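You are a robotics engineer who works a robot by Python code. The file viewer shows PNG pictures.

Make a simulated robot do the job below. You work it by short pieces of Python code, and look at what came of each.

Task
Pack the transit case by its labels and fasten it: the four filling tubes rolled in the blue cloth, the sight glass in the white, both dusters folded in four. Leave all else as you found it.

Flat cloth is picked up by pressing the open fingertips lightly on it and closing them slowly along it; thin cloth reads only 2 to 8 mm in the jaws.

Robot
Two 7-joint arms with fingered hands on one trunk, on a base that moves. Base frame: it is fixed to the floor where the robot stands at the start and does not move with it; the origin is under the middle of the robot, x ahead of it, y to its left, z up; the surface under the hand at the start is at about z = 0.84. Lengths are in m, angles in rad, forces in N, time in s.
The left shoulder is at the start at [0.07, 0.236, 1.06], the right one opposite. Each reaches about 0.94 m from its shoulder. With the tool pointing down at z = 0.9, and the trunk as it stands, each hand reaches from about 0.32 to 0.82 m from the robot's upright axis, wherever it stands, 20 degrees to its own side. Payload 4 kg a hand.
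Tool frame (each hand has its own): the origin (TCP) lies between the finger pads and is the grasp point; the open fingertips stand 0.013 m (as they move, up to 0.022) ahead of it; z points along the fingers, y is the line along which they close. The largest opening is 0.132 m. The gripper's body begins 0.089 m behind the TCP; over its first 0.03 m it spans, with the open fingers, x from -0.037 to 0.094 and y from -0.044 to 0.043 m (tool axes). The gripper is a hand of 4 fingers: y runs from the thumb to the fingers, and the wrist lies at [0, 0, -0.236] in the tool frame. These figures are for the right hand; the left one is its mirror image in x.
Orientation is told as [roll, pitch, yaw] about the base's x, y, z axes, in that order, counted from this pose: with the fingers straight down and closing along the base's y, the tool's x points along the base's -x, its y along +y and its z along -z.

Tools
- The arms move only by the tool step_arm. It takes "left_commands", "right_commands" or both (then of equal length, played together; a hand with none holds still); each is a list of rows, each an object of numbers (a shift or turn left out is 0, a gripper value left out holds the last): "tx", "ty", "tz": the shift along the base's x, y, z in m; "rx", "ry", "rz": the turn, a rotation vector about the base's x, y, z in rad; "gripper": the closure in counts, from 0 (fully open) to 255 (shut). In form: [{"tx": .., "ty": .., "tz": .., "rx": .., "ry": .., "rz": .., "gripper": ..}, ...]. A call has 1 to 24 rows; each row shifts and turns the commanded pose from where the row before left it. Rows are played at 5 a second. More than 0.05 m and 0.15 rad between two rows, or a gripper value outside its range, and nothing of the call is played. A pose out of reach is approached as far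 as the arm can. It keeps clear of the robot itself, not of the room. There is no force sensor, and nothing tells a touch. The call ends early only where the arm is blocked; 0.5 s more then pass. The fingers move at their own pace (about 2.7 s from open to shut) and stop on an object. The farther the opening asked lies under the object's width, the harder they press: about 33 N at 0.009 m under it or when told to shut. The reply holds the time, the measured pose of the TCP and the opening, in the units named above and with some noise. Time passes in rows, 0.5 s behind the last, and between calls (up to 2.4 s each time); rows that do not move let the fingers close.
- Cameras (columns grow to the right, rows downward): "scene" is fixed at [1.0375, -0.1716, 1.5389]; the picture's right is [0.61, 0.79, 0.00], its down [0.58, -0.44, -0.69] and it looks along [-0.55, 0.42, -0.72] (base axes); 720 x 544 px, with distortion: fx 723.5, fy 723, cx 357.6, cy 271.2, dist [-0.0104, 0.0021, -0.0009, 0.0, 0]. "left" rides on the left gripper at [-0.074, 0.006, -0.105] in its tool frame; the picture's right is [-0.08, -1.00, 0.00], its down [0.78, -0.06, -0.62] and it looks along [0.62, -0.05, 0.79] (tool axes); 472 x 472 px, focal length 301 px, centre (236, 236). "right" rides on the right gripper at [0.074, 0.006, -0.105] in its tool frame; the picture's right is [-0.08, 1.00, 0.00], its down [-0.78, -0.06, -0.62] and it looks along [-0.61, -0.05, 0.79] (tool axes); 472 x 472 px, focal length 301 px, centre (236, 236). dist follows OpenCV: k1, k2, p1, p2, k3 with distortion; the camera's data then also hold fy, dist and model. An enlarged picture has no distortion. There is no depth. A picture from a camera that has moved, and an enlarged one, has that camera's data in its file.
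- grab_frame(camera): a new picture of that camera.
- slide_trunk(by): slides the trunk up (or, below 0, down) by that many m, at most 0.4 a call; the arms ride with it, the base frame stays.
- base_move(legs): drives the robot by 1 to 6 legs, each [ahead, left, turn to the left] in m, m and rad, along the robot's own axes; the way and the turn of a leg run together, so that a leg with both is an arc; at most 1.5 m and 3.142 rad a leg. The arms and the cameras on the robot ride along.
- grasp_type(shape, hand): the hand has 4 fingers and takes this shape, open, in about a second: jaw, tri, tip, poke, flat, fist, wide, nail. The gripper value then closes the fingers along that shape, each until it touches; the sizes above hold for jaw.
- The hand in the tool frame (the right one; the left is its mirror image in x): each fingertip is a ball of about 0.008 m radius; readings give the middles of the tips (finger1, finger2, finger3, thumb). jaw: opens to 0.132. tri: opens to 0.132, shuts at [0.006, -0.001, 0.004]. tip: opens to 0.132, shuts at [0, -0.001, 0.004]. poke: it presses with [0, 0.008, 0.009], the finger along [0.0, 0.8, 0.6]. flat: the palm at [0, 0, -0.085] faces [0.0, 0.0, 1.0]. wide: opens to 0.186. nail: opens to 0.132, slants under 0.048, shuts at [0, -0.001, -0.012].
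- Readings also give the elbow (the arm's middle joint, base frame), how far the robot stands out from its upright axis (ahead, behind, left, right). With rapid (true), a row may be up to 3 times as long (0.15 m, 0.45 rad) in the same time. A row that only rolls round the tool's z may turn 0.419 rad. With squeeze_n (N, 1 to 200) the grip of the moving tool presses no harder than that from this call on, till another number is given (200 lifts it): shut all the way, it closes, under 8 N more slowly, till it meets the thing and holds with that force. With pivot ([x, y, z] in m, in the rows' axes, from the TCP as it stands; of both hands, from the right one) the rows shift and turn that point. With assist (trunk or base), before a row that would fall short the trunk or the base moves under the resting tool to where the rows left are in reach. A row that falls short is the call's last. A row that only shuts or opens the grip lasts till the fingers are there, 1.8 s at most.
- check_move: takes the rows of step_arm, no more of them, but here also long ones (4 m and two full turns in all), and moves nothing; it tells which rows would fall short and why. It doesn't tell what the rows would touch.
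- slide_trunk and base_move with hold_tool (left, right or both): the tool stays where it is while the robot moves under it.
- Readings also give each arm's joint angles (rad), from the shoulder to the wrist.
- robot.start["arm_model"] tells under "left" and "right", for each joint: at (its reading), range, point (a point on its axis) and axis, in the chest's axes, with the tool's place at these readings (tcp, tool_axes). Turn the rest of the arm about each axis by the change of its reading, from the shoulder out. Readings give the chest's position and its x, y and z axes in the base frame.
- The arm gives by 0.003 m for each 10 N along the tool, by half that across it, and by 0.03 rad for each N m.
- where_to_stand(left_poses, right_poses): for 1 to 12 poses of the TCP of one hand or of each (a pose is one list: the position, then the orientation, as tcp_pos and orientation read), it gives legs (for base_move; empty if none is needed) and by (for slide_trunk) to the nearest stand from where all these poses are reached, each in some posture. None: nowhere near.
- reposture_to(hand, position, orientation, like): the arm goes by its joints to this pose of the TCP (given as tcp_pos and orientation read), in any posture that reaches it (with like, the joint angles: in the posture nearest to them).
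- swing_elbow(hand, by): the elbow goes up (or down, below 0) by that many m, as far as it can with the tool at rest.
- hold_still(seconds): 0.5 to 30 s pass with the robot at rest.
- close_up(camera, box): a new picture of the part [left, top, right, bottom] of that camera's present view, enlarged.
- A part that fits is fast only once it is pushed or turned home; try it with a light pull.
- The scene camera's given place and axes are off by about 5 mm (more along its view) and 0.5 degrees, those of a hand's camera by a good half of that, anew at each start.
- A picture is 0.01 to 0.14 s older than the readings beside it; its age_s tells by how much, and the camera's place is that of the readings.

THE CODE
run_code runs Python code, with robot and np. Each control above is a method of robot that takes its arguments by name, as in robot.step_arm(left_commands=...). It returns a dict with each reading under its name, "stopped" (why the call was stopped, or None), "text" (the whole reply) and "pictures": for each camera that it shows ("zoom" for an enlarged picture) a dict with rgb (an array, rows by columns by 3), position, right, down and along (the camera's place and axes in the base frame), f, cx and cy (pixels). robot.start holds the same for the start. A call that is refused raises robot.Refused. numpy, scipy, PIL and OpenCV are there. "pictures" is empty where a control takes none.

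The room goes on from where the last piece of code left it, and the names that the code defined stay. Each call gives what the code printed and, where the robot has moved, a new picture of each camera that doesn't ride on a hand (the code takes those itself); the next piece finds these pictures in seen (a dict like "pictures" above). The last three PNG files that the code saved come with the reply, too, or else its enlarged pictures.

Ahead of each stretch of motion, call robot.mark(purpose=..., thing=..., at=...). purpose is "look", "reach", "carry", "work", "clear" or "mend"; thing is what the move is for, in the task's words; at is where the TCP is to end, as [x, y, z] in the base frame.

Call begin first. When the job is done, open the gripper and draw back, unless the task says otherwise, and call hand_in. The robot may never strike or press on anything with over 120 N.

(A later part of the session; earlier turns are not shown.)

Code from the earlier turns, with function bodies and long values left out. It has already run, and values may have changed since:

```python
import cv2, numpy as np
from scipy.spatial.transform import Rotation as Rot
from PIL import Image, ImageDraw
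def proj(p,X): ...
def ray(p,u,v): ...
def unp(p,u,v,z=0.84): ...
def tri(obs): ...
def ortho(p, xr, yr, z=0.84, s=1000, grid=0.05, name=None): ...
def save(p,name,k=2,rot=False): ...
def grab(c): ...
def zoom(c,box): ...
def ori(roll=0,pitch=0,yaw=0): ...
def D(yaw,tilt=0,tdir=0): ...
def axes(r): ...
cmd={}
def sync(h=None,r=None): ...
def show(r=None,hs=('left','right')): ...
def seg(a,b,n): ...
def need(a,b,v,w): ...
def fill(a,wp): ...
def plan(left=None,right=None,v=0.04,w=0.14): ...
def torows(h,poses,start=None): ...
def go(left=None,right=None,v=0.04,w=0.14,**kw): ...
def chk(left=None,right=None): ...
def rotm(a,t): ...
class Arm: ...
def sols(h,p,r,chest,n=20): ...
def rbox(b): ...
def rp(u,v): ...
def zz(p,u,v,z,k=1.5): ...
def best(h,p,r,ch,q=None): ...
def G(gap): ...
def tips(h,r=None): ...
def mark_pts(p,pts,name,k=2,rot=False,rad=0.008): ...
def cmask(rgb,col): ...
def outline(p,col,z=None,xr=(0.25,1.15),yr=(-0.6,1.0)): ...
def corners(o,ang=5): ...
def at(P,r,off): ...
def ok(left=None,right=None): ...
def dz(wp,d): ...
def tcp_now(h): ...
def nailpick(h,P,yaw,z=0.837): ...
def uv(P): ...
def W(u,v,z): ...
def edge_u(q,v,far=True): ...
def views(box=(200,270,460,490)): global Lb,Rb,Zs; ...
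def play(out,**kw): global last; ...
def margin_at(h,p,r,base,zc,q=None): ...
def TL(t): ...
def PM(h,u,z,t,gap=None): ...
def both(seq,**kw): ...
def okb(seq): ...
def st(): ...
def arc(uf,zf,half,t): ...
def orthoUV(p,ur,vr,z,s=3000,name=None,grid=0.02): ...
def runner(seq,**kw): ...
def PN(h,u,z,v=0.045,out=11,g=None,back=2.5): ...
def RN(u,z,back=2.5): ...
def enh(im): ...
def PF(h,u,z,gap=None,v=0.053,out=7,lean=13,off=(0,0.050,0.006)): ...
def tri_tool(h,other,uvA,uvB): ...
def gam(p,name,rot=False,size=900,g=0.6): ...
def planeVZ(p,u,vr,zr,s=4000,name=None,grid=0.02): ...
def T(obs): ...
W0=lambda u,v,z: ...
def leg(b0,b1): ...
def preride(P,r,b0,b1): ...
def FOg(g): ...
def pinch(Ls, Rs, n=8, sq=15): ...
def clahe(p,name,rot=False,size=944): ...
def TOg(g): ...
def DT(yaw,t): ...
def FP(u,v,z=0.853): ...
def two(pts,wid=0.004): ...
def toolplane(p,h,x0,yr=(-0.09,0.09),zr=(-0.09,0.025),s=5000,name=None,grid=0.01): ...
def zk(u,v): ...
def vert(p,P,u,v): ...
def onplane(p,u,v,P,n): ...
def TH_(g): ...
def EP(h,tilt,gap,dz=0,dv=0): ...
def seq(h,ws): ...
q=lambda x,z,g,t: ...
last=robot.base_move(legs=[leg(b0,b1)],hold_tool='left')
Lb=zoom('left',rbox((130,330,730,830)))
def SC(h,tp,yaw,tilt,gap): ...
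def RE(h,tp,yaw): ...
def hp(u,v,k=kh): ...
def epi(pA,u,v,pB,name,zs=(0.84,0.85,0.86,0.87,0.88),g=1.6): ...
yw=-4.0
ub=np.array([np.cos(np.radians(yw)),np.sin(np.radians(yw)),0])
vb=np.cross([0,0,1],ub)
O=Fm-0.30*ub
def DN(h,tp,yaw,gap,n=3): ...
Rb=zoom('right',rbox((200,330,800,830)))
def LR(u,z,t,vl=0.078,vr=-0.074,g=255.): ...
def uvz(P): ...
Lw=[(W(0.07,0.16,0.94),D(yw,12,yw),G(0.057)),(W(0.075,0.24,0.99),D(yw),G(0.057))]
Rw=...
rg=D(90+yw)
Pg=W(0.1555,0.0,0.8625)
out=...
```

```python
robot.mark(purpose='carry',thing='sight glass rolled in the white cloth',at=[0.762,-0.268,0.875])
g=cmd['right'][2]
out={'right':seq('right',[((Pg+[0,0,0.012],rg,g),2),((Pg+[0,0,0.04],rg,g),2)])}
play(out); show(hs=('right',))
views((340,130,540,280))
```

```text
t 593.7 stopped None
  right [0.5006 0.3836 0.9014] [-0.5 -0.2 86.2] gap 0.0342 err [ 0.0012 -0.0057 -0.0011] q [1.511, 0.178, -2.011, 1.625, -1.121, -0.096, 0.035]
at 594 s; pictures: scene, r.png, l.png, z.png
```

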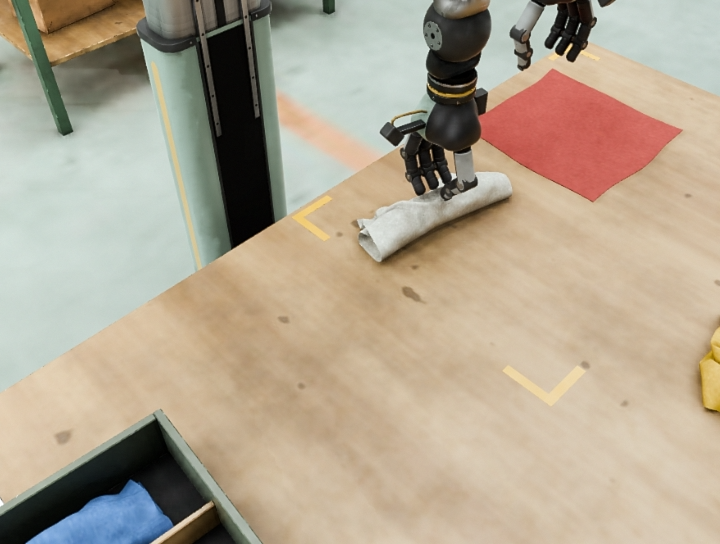

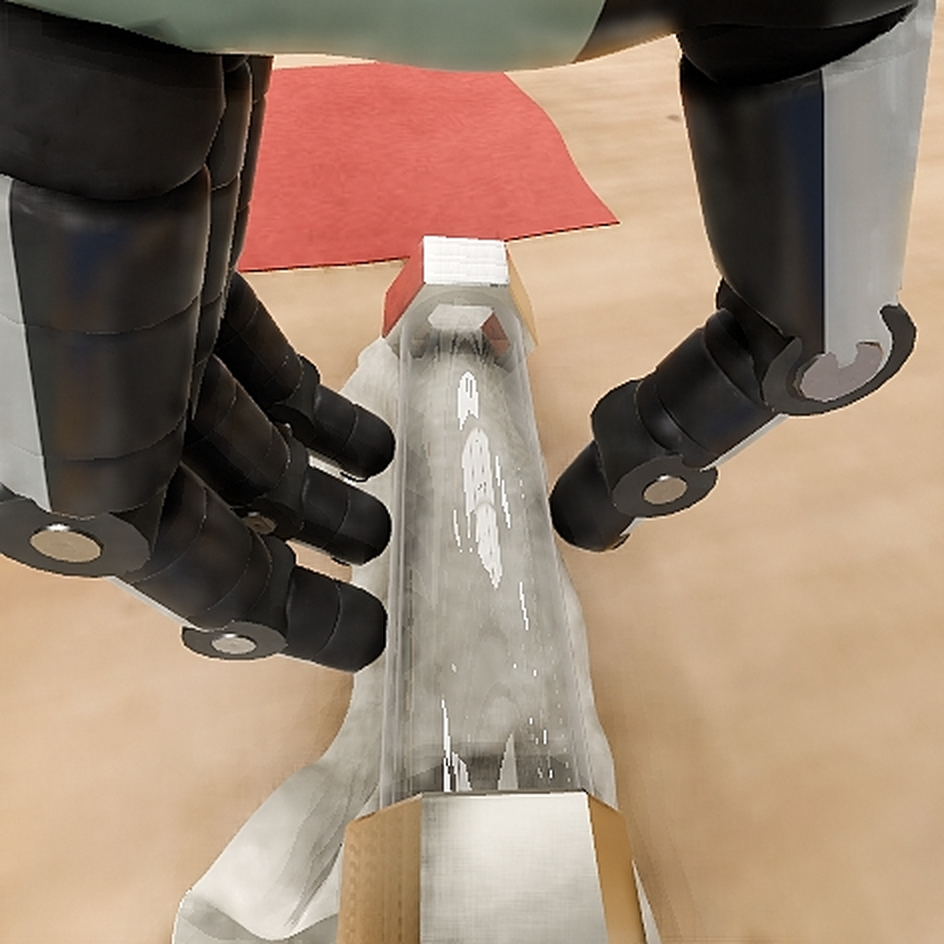

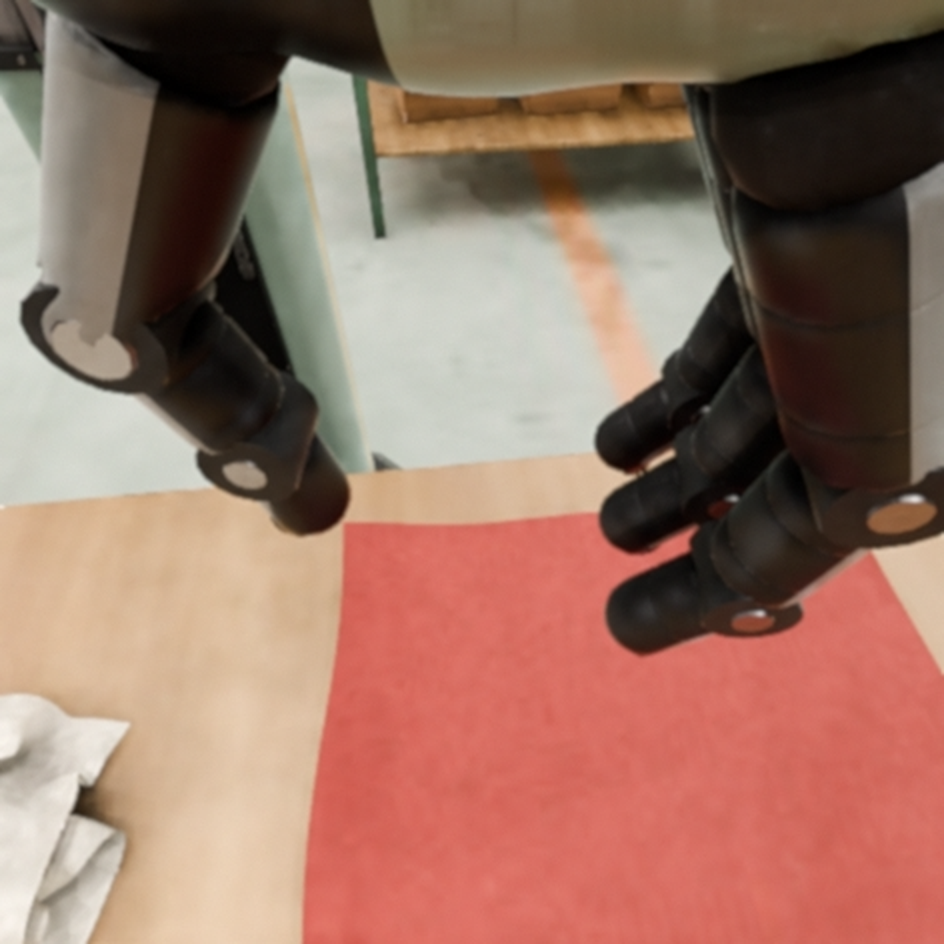

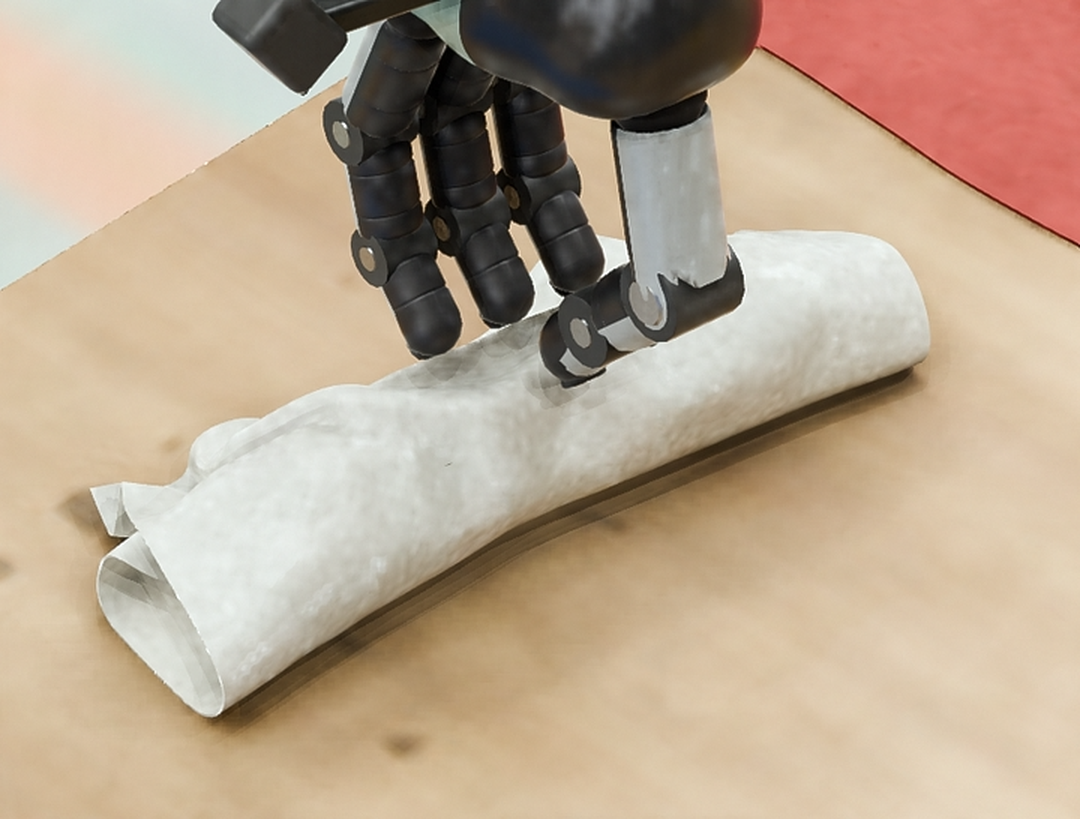

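```python
Rb=grab('right'); save(Rb,'r.png',rot=True)
Zs=zoom('scene',(340,130,540,280)); save(Zs,'z.png',k=1.5)
Zl=zoom('left',(330,0,472,142)); save(Zl,'zl.png',rot=True,k=1.5)
print({k:v for k,v in Rb.items() if k!='rgb'}); print({k:v for k,v in Zs.items() if k!='rgb'})
print(last['text'])
```

```text
{'position': array([0.4894, 0.3096, 1.0064]), 'right': array([-0.9895,  0.1443, -0.0095]), 'down': array([0.1077, 0.7789, 0.6179]), 'along': array([ 0.0965,  0.6103, -0.7863]), 'f': 300.9, 'cx': 236.0, 'cy': 236.0, 'age_s': 0.123}
{'position': array([ 1.0375, -0.1716,  1.5389]), 'right': array([0.6071, 0.7947, 0.    ]), 'down': array([ 0.5756, -0.4398, -0.6894]), 'along': array([-0.5478,  0.4185, -0.7244]), 'f': 2603.7, 'cx': 63.1, 'cy': 511.5, 'age_s': 0.122}
clock: 593.7
left_tcp_pos: [0.4368, 0.6351, 0.99]
left_orientation: [-0.006, 0.0, -0.066]
left_finger_gap: 0.0557
left_shape: jaw
left_fingertips: [[-0.0234, 0.0356, 0.0057], [-0.0003, 0.036, 0.0052], [0.0228, 0.0364, 0.0056], [-0.0003, -0.0383, 0.0038]]
left_joint angles: [1.768, 0.852, -2.073, 2.122, -1.196, -0.072, -2.079]
left_elbow: [0.3035, 0.8637, 1.4135]
right_tcp_pos: [0.5006, 0.3836, 0.9014]
right_orientation: [-0.009, -0.003, 1.505]
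right_finger_gap: 0.0342
right_shape: jaw
right_fingertips: [[0.023, 0.0252, 0.0051], [0.0001, 0.0259, 0.0043], [-0.0232, 0.0258, 0.0053], [0.0, -0.0249, 0.0029]]
right_joint angles: [1.511, 0.178, -2.011, 1.625, -1.121, -0.096, 0.035]
right_elbow: [0.4737, 0.1324, 1.3397]
right joints allow a turn about the tool's z of: [3.142, -3.316]
trunk travel left (down, up): [-0.854, 0.086]
robot x, y, heading: [0.034, 0.3578, 0.097]
stands out: [0.537, 0.288, 0.558, 0.339]
chest position: [0.0363, 0.3583, 1.3749]
chest axes: [[0.9952, 0.0976, -0.0038], [-0.0976, 0.9952, -0.001], [0.0036, 0.0013, 1.0]]
at 594 s; pictures: r.png, z.png, zl.png
```

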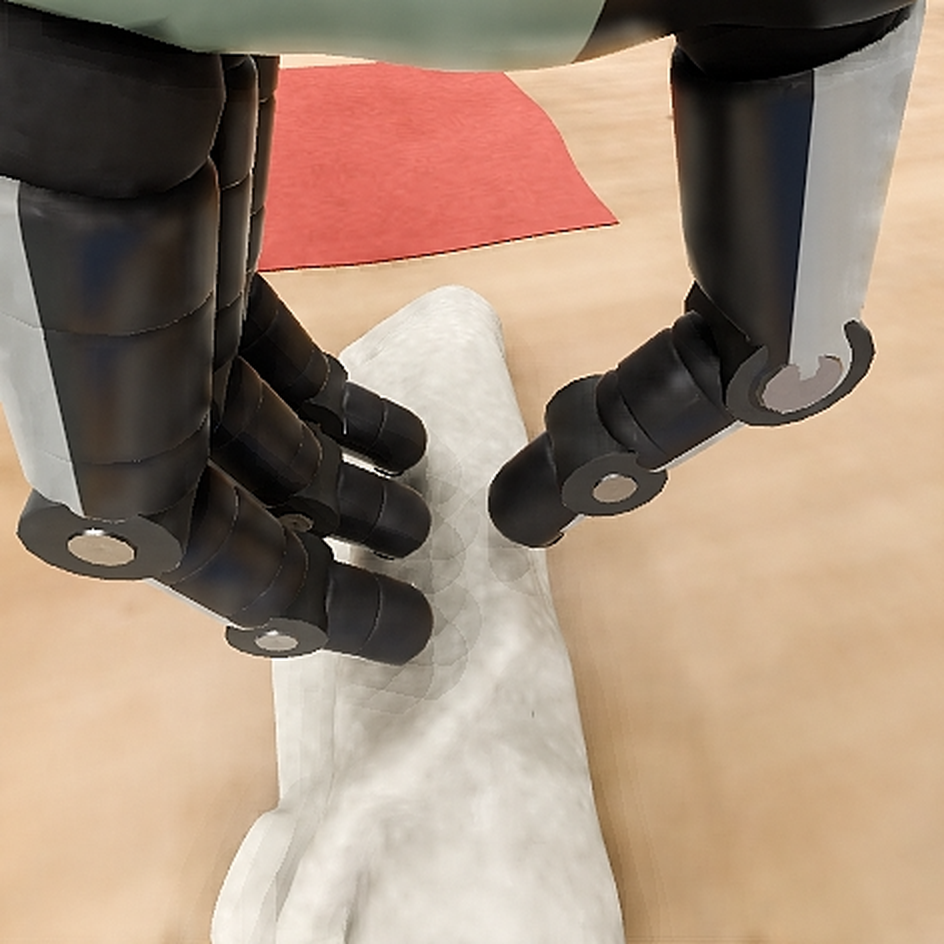

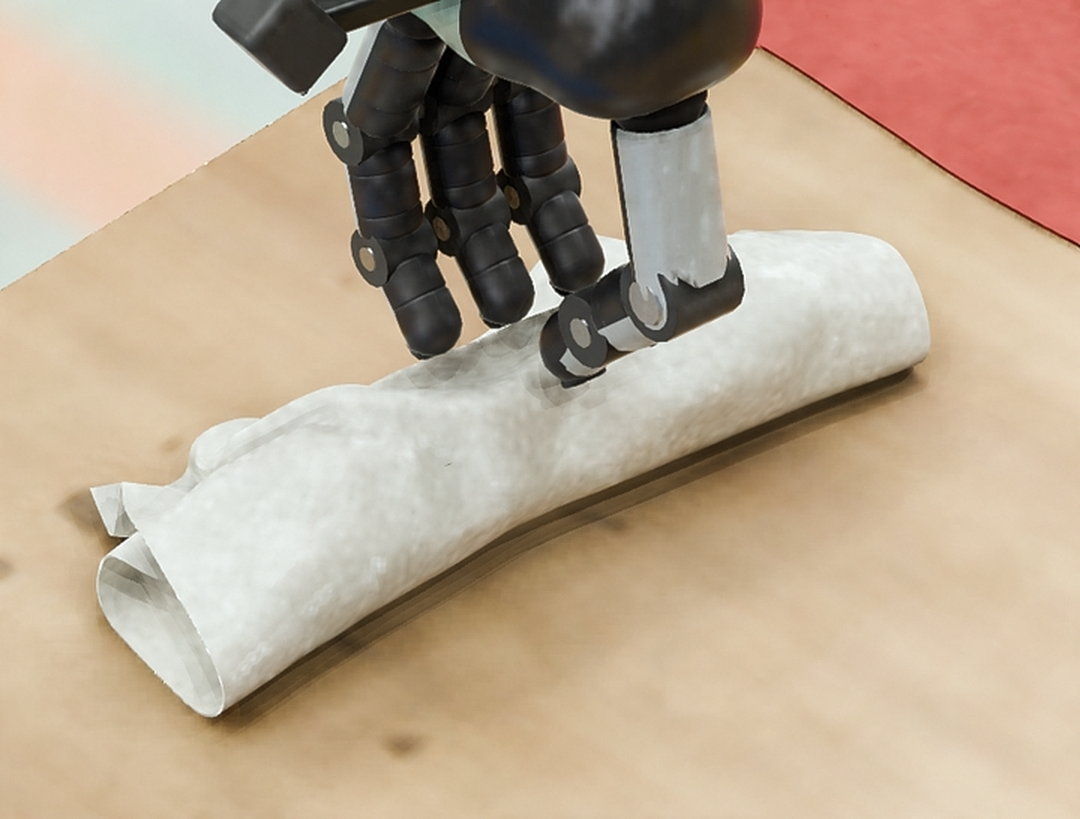

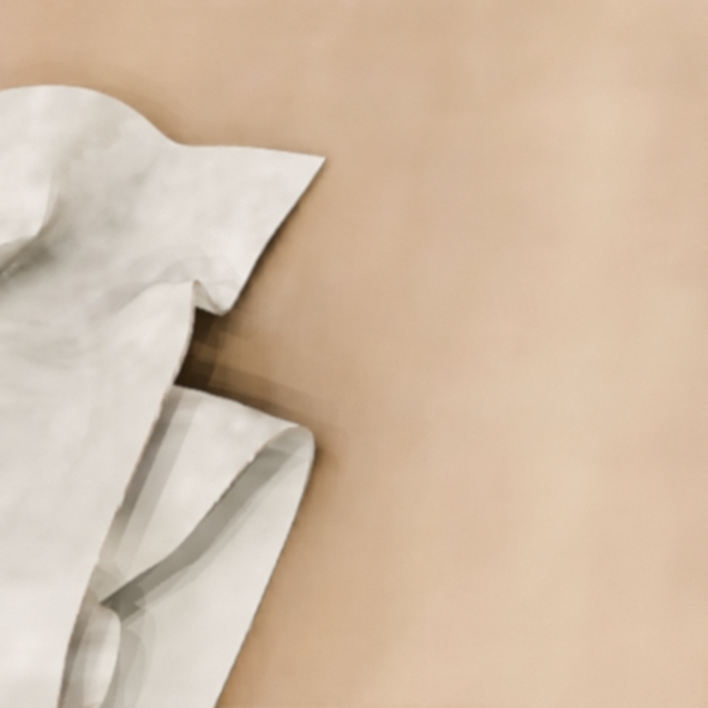

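```python
for z in (0.90,0.905,0.91,0.915,0.92):
    P=[unp(Rb,*rp(*q),z) for q in ((424,237),(505,240),(423,284),(510,285),(421,795),(588,792))]
    print(z,uv(np.array(P)).round(4).tolist())
orthoUV(Rb,(0.06,0.24),(-0.16,0.16),0.86,3200,'o2.png')
orthoUV(Zs,(0.06,0.24),(-0.16,0.16),0.86,3200,'o.png')
T([(Rb,*rp(533,715)),(Zs,448/1.5,464/1.5)])
```

```text
0.9 [[0.1501, 0.1007], [0.1761, 0.0974], [0.1491, 0.0751], [0.1749, 0.073], [0.1454, -0.0611], [0.1719, -0.0626]]
0.905 [[0.1501, 0.0922], [0.1749, 0.0891], [0.1492, 0.0678], [0.1738, 0.0658], [0.1457, -0.062], [0.1709, -0.0634]]
0.91 [[0.1502, 0.0837], [0.1738, 0.0807], [0.1493, 0.0605], [0.1727, 0.0586], [0.146, -0.0629], [0.1699, -0.0642]]
0.915 [[0.1502, 0.0752], [0.1726, 0.0724], [0.1494, 0.0532], [0.1716, 0.0514], [0.1462, -0.0638], [0.169, -0.0651]]
0.92 [[0.1503, 0.0667], [0.1714, 0.064], [0.1495, 0.0459], [0.1705, 0.0442], [0.1465, -0.0647], [0.168, -0.0659]]
[0.5084 0.3445 0.8787] [ 0.1676 -0.0441] [0.0002 0.0002]
at 594 s; pictures: o2.png, o.png
```

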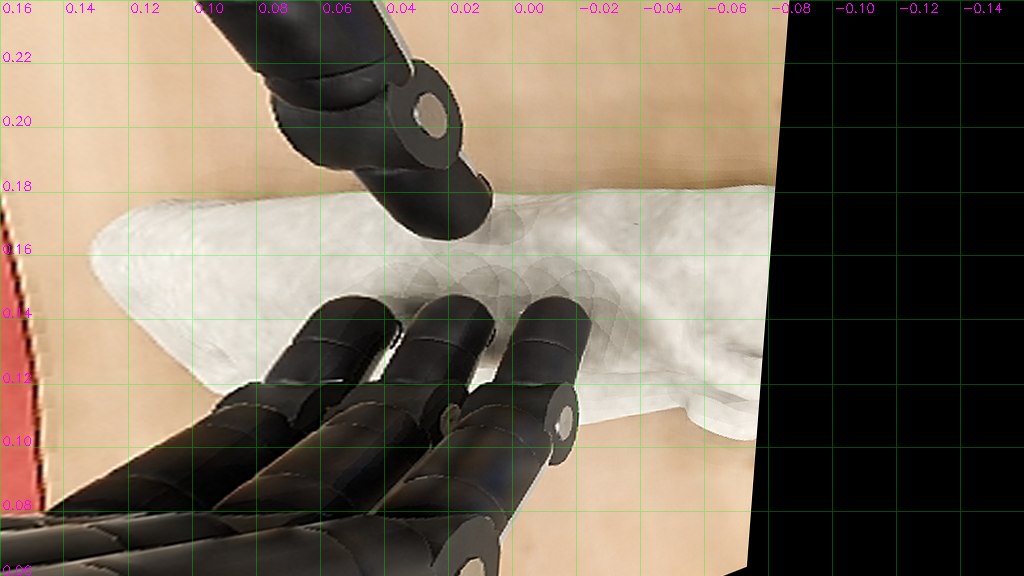

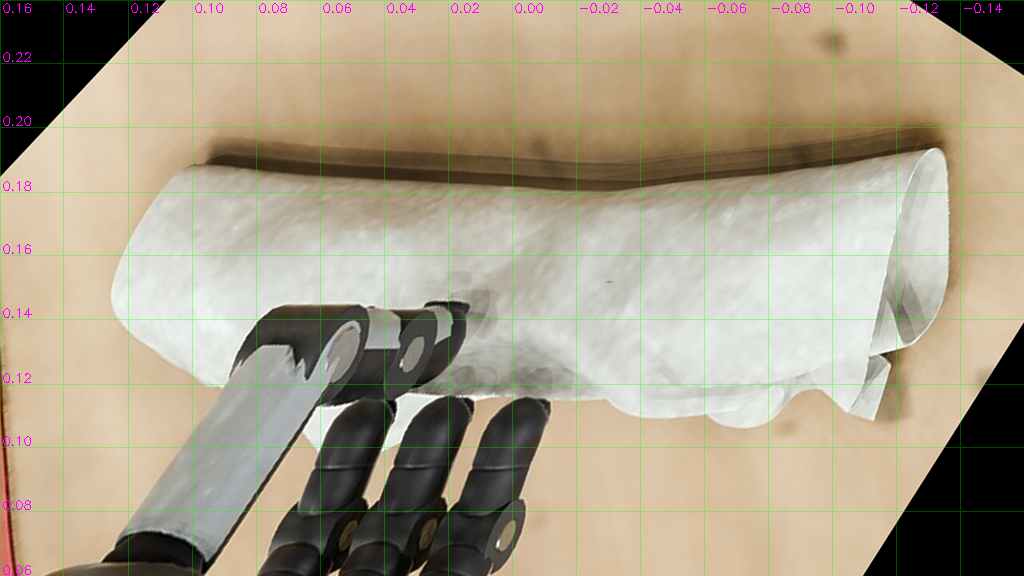

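```python
rg=DT(90+yw,2); Pg=W(0.1575,-0.002,0.8555)
robot.mark(purpose='mend',thing='sight glass rolled in the white cloth',at=list(map(float,Pg)))
out={'right':seq('right',[((Pg+[0,0,0.047],rg,G(0.078)),6),((Pg+[0,0,0.02],rg,G(0.078)),2),((Pg,rg,G(0.07)),3),((Pg,rg,G(0.04)),6),((Pg,rg,G(0.02)),6),((Pg,rg,G(0.02)),3)])}
play(out,squeeze_n=15); show(hs=('right',))
print(uv(tips('right')).round(4),tips('right')[:,2])
Zs=zoom('scene',(340,150,540,290))
views((340,150,540,290))
```

```text
t 602.3 stopped None
  right [0.5024 0.3823 0.8543] [ 1.4  0.1 86.2] gap 0.0177 err [ 0.0011 -0.0048 -0.0012] q [1.424, 0.15, -2.049, 1.494, -1.063, -0.087, -0.054]
[[ 0.1449 -0.0298]
 [ 0.1438 -0.007 ]
 [ 0.1428  0.0162]
 [ 0.1706 -0.0068]] [0.8508 0.8501 0.8511 0.8539]
at 603 s; pictures: scene, r.png, l.png, z.png
```

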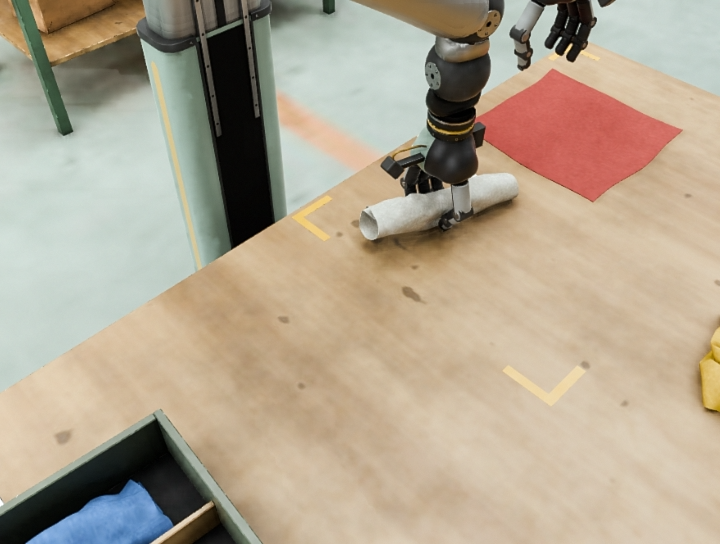

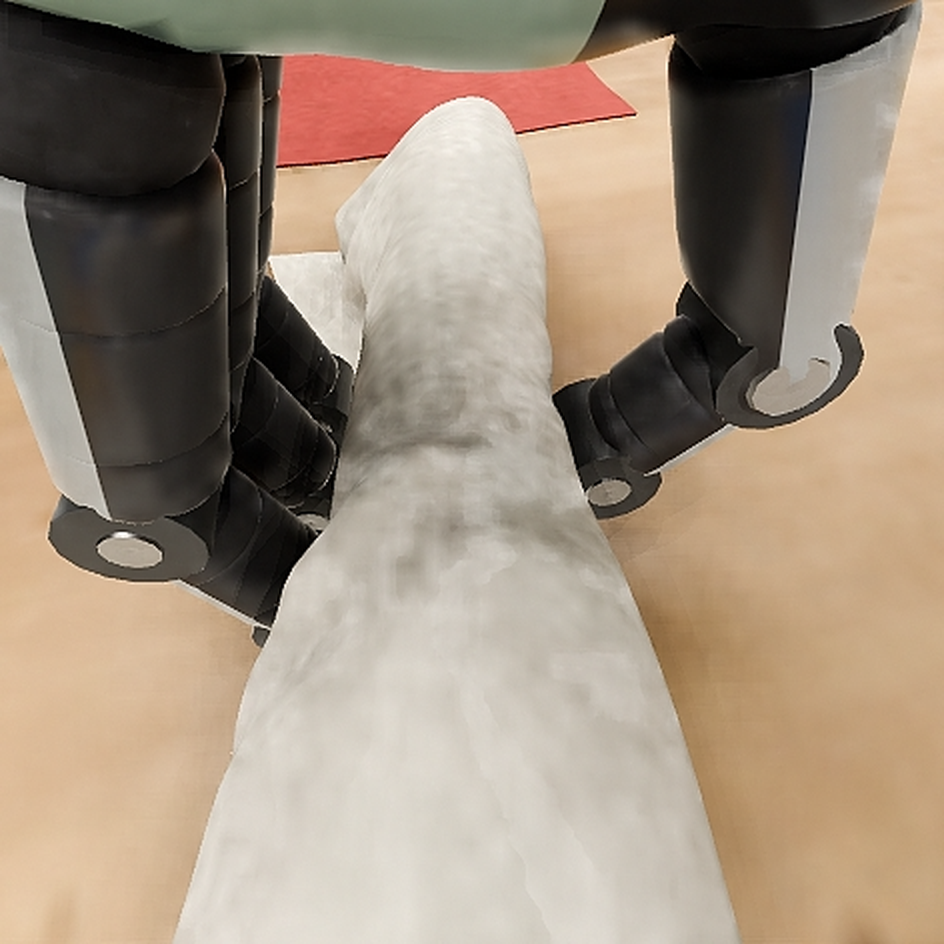

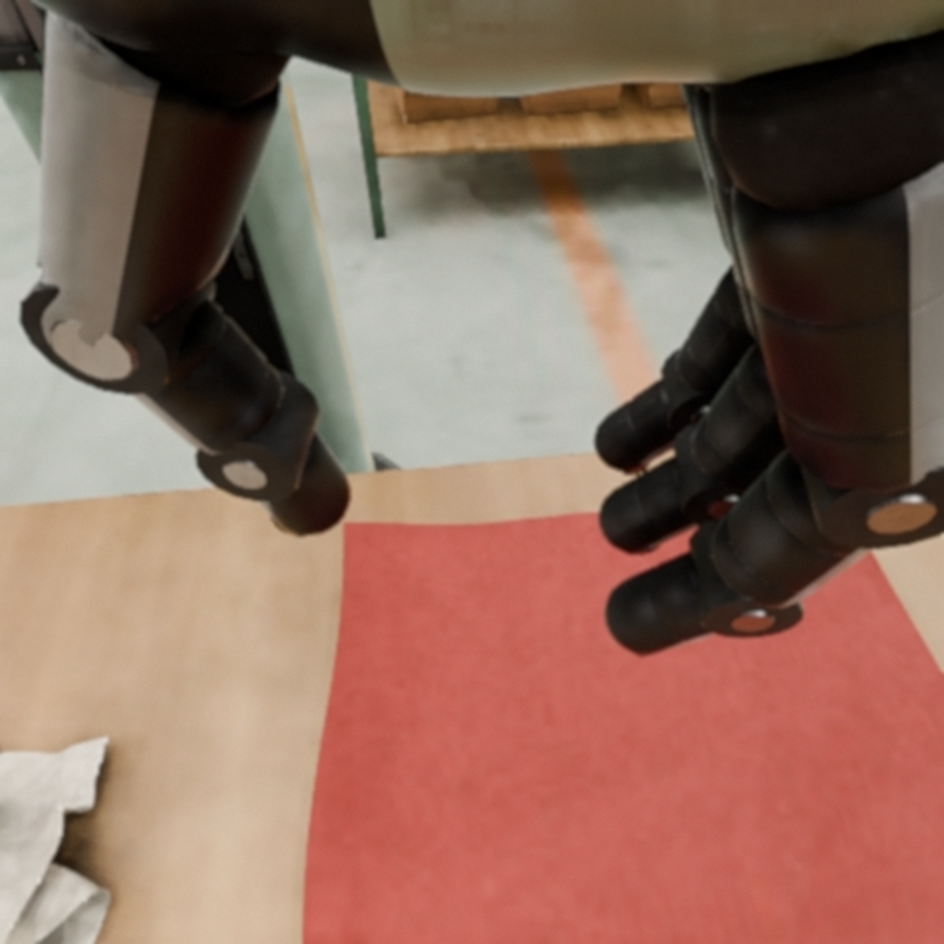

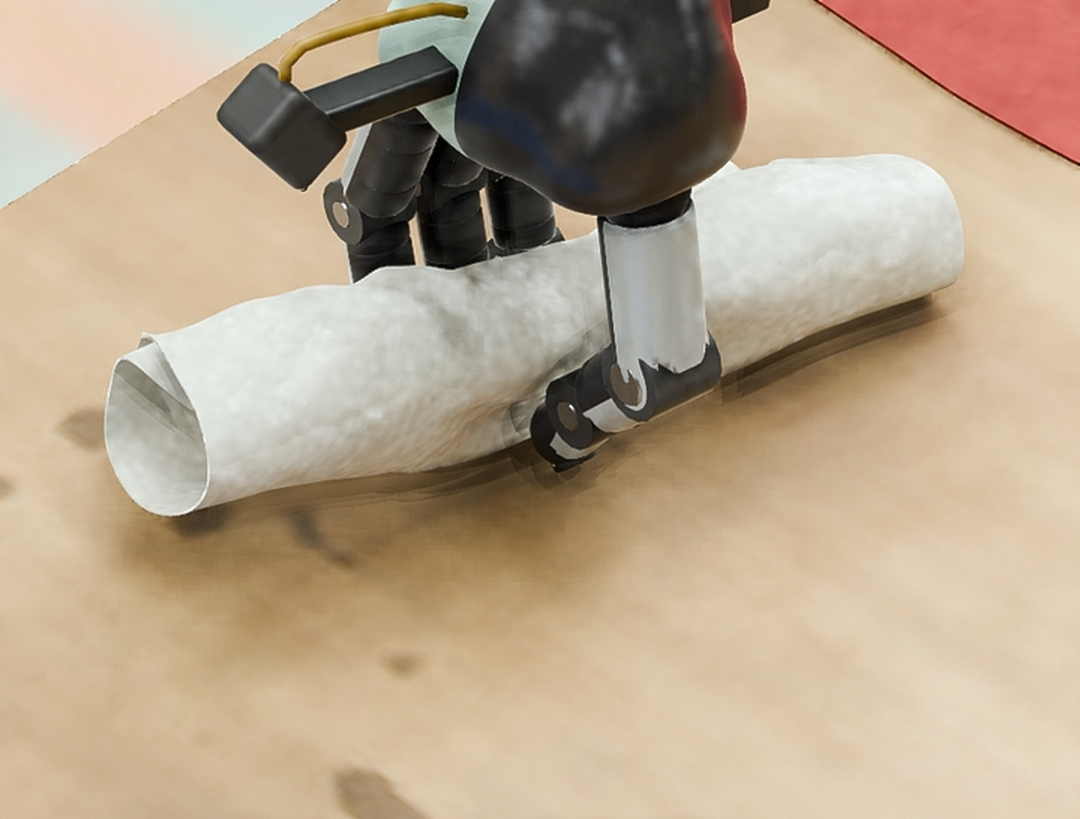

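```python
Z0,R0,L0=Zs,Rb,Lb
g=cmd['right'][2]
robot.mark(purpose='carry',thing='sight glass rolled in the white cloth',at=[0.762,-0.268,0.875])
play({'right':seq('right',[((Pg+[0,0,0.015],rg,g),4)])}); show(hs=('right',))
Zs=zoom('scene',(340,150,540,290))
views((340,150,540,290))
```

```text
t 604.3 stopped None
  right [0.5028 0.3822 0.8703] [ 1.4  0.1 86.2] gap 0.0156 err [ 0.0015 -0.0049 -0.0002] q [1.45, 0.161, -2.032, 1.527, -1.087, -0.079, -0.037]
at 604 s; pictures: scene, r.png, l.png, z.png
```

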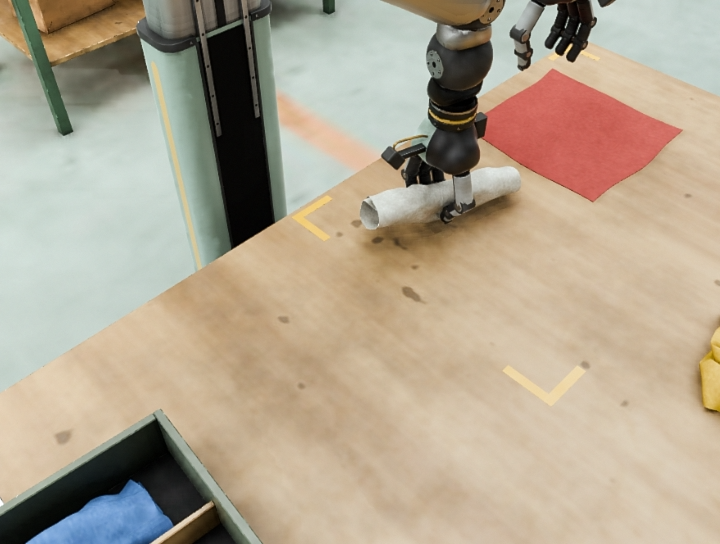

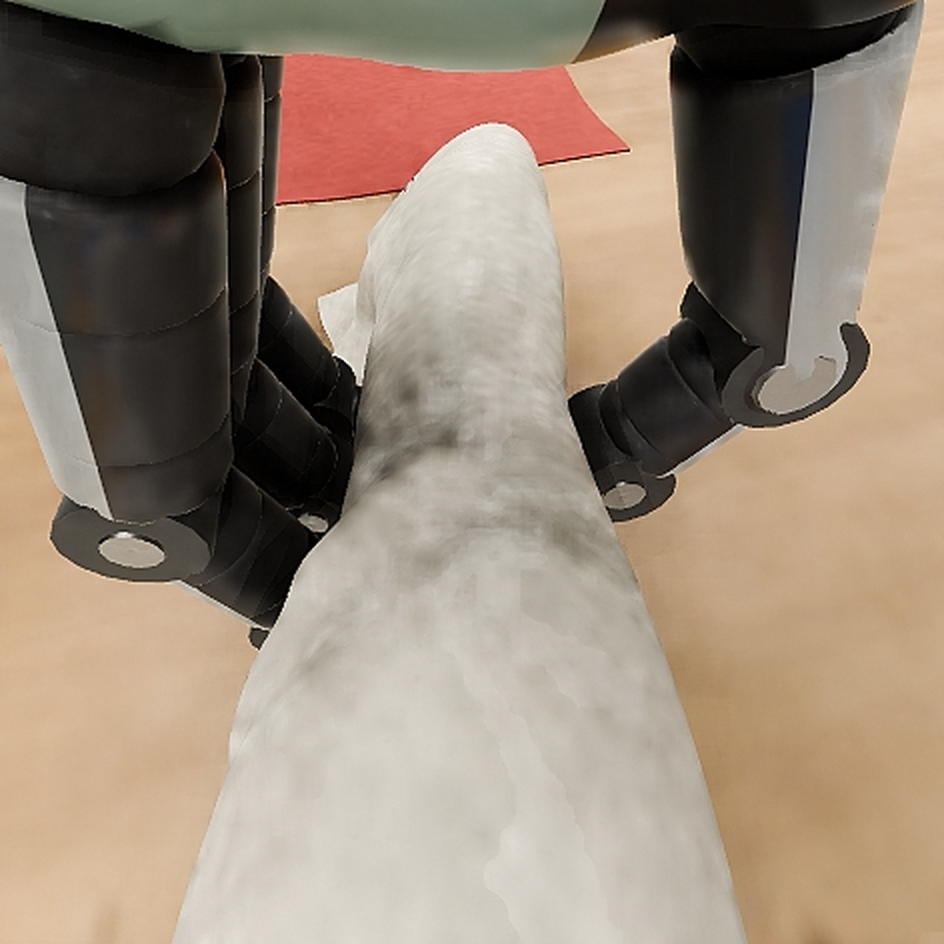

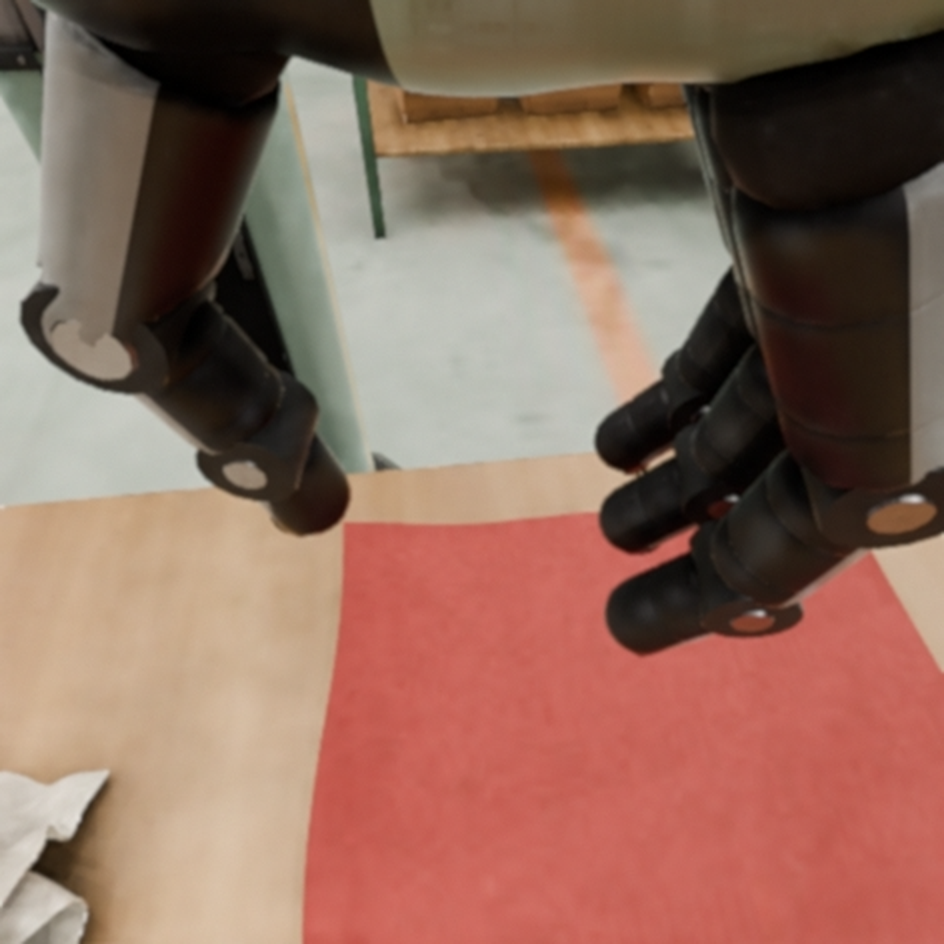

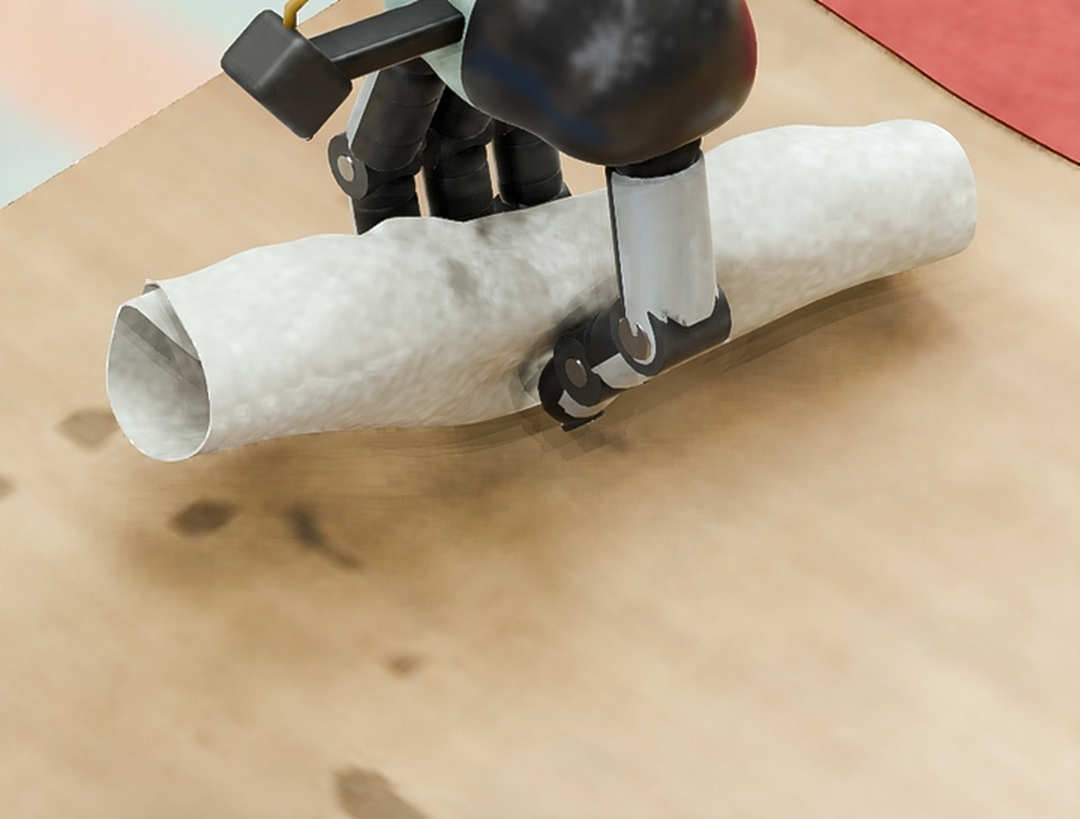

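```python
def onv(p,px,py,v):
    d=ray(p,px,py); o=p['position']; t=(v-(o-O)[:2]@vb[:2])/(d[:2]@vb[:2]); P=o+t*d; return np.r_[uv(P),P[2]].round(4)
for Z,pts in ((Z0,((157,430),(925,222))),(Zs,((160,380),(935,188)))):
    print(onv(Z,pts[0][0]/1.5,pts[0][1]/1.5,-0.124), onv(Z,pts[1][0]/1.5,pts[1][1]/1.5,0.113))
T([(R0,*rp(472,97)),(Z0,895/1.5,155/1.5)]);T([(Rb,*rp(497,123)),(Zs,905/1.5,120/1.5)])
print(last['right_fingertips'])
a=R0['rgb'][::-1,::-1].astype(float); b=Rb['rgb'][::-1,::-1].astype(float)
Image.fromarray(np.dstack([a.mean(2),b.mean(2),b.mean(2)]).astype(np.uint8)).resize((944,944)).save('d.png')
```

```text
[ 0.155  -0.124   0.8935] [0.1738 0.113  0.8637]
[ 0.1559 -0.124   0.9105] [0.1749 0.113  0.8762]
[0.5208 0.4883 0.8916] [0.17   0.1003] [0.0015 0.0015]
[0.5256 0.4842 0.9046] [0.1751 0.0965] [0.0013 0.0013]
[[0.0225, 0.0142, 0.0052], [-0.0004, 0.0156, 0.0055], [-0.0227, 0.0168, 0.0051], [-0.0004, -0.0162, 0.0032]]
at 604 s; pictures: d.png
```

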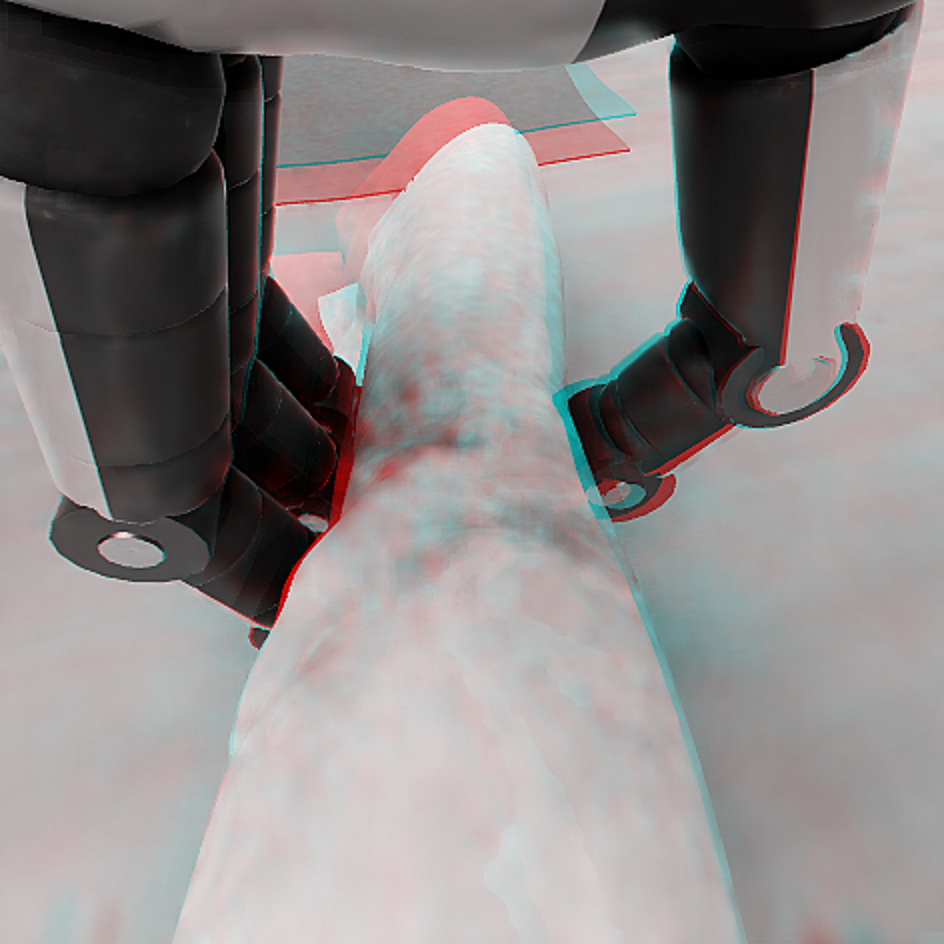

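```python
Z0,R0=Zs,Rb
rg2=Rot.from_rotvec(ub*np.radians(5))*rg
robot.mark(purpose='carry',thing='sight glass rolled in the white cloth',at=[0.762,-0.268,0.875])
play({'right':seq('right',[((Pg+[0,0,0.018],rg2,255.),6),((Pg+[0,0,0.02],rg2,255.),3)])},squeeze_n=12); show(hs=('right',))
print(last['right_fingertips'])
Zs=zoom('scene',(340,150,540,290))
views((340,150,540,290))
```

```text
t 606.6 stopped None
  right [0.503 0.38  0.874] [ 1.5 -4.9 86.1] gap 0.0106 err [ 0.0017 -0.0071 -0.0015] q [1.459, 0.241, -2.033, 1.602, -1.0, -0.098, -0.059]
[[0.0226, 0.01, 0.0041], [0.0001, 0.0111, 0.0044], [-0.023, 0.0123, 0.0044], [0.0002, -0.0098, 0.0012]]
at 608 s; pictures: scene, r.png, l.png, z.png
```

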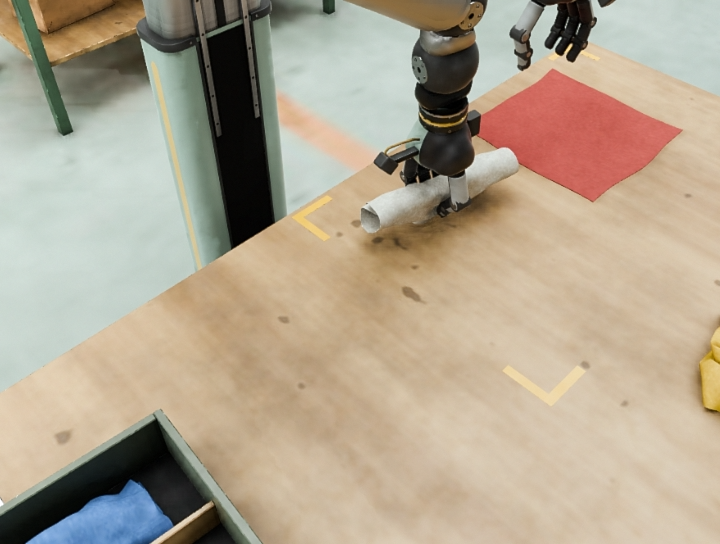

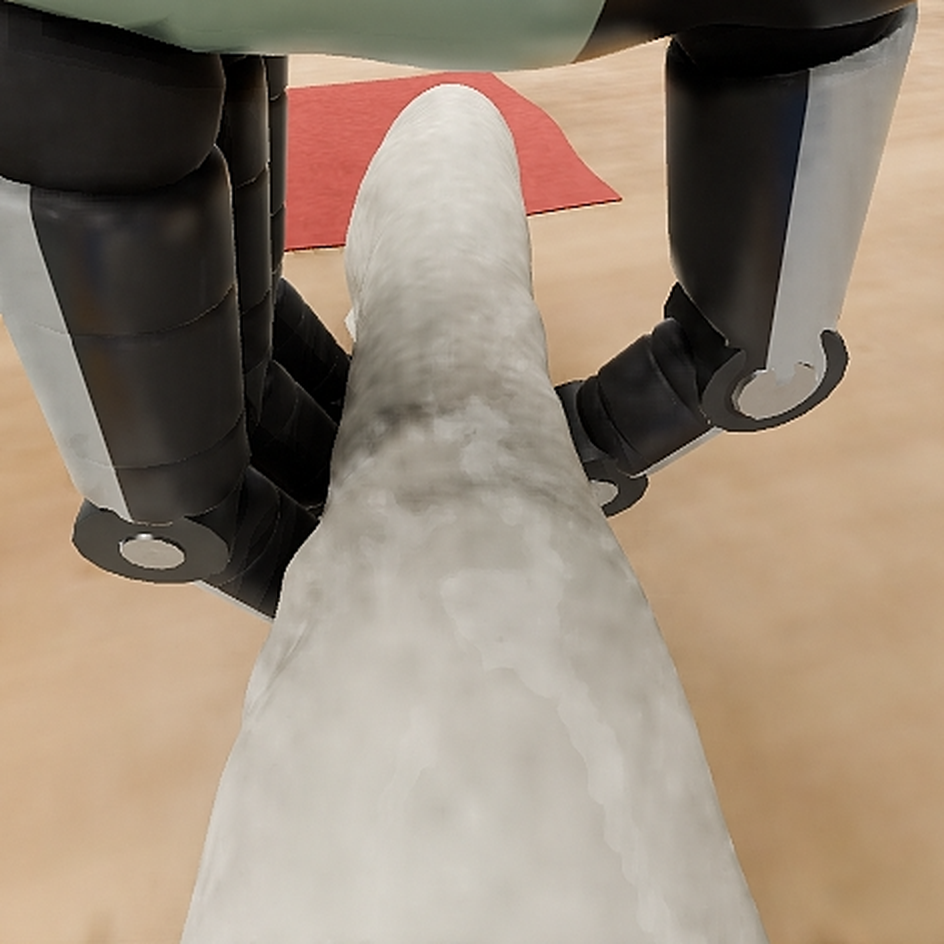

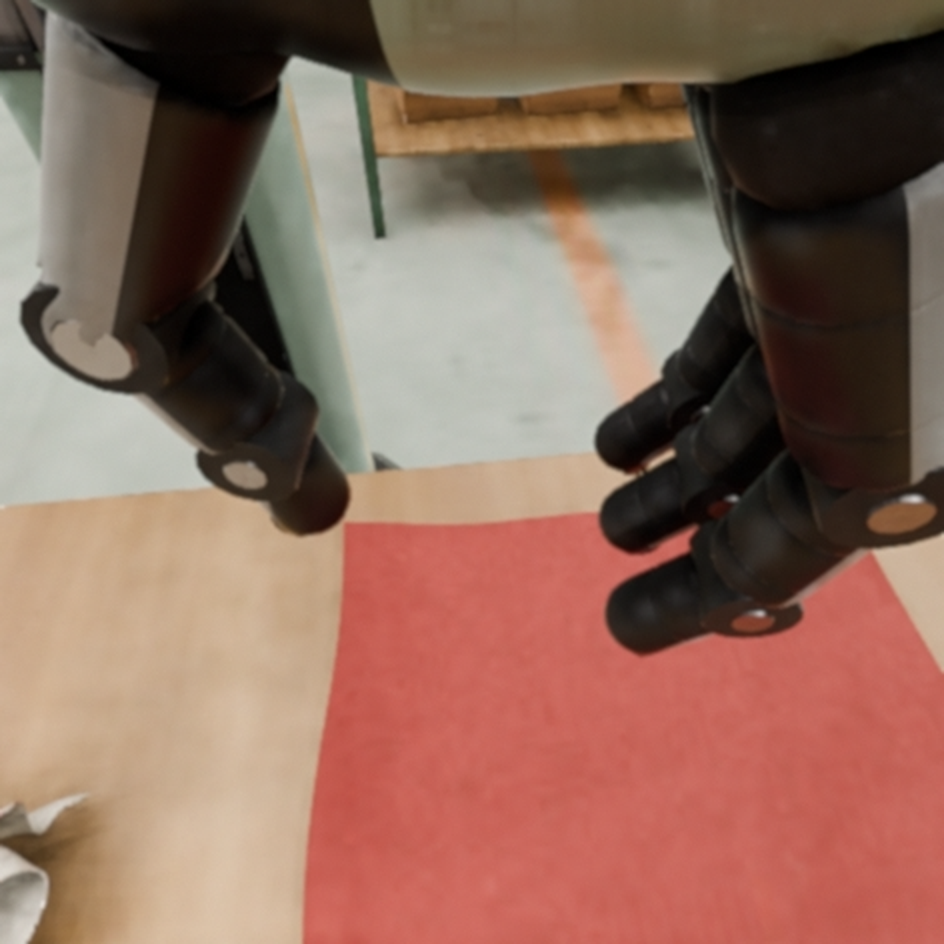

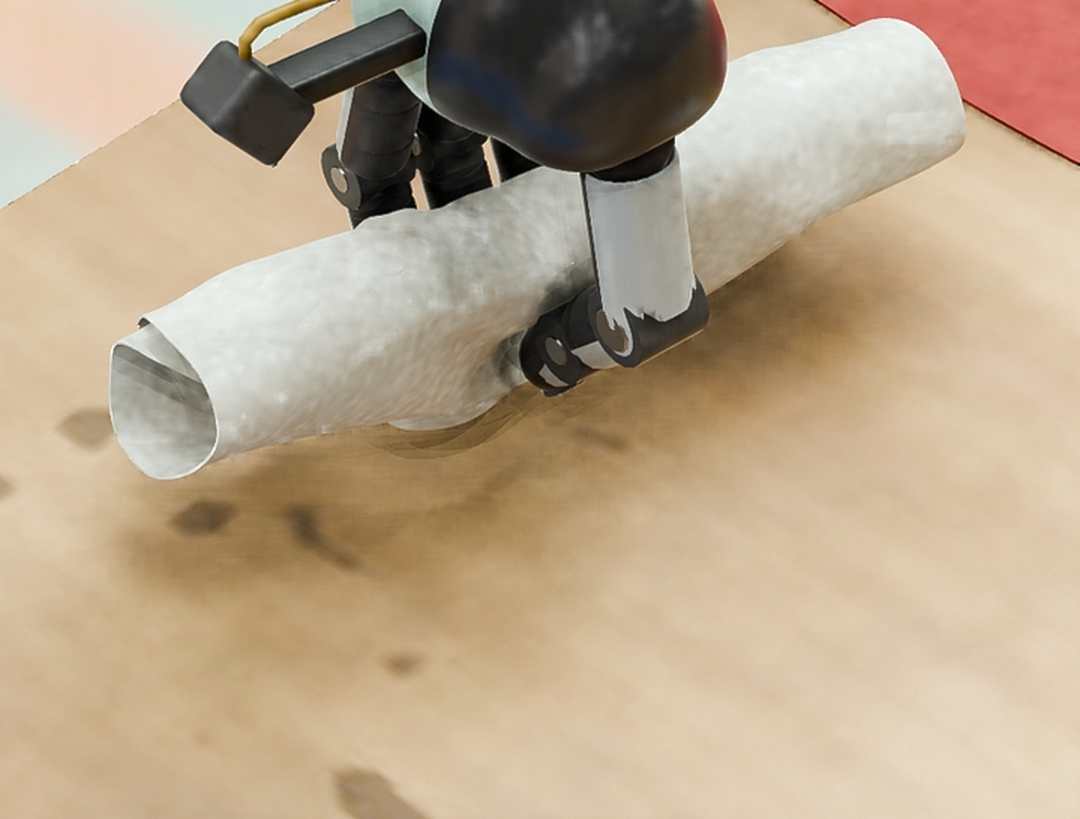

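```python
Z0,R0=Zs,Rb
print(onv(Z0,164/1.5,400/1.5,-0.124), onv(Z0,922/1.5,85/1.5,0.113))
last=robot.hold_still(seconds=2.0); show(hs=('right',)); print(last['right_fingertips'])
Zs=zoom('scene',(340,150,540,290)); Rb=grab('right')
def diff(p,q,name,rot=False,k=2):
    a=p['rgb'].astype(float).mean(2); b=q['rgb'].astype(float).mean(2)
    if rot: a=a[::-1,::-1]; b=b[::-1,::-1]
    im=Image.fromarray(np.dstack([a,b,b]).astype(np.uint8)); im.resize((int(im.width*k),int(im.height*k))).save(name)
diff(R0,Rb,'d.png',True); diff(Z0,Zs,'d2.png',k=1.5)
```

```text
[ 0.1577 -0.124   0.9054] [0.1636 0.113  0.9032]
t 610.4 stopped None
  right [0.503  0.3801 0.8739] [ 1.5 -4.9 86.1] gap 0.0079 err [ 0.0017 -0.007  -0.0016] q [1.459, 0.241, -2.033, 1.602, -1.0, -0.098, -0.059]
[[0.023, 0.0102, 0.0041], [0.0002, 0.0103, 0.0038], [-0.0228, 0.012, 0.0047], [0.0003, -0.0092, 0.0007]]
at 611 s; pictures: scene, d.png, d2.png
```

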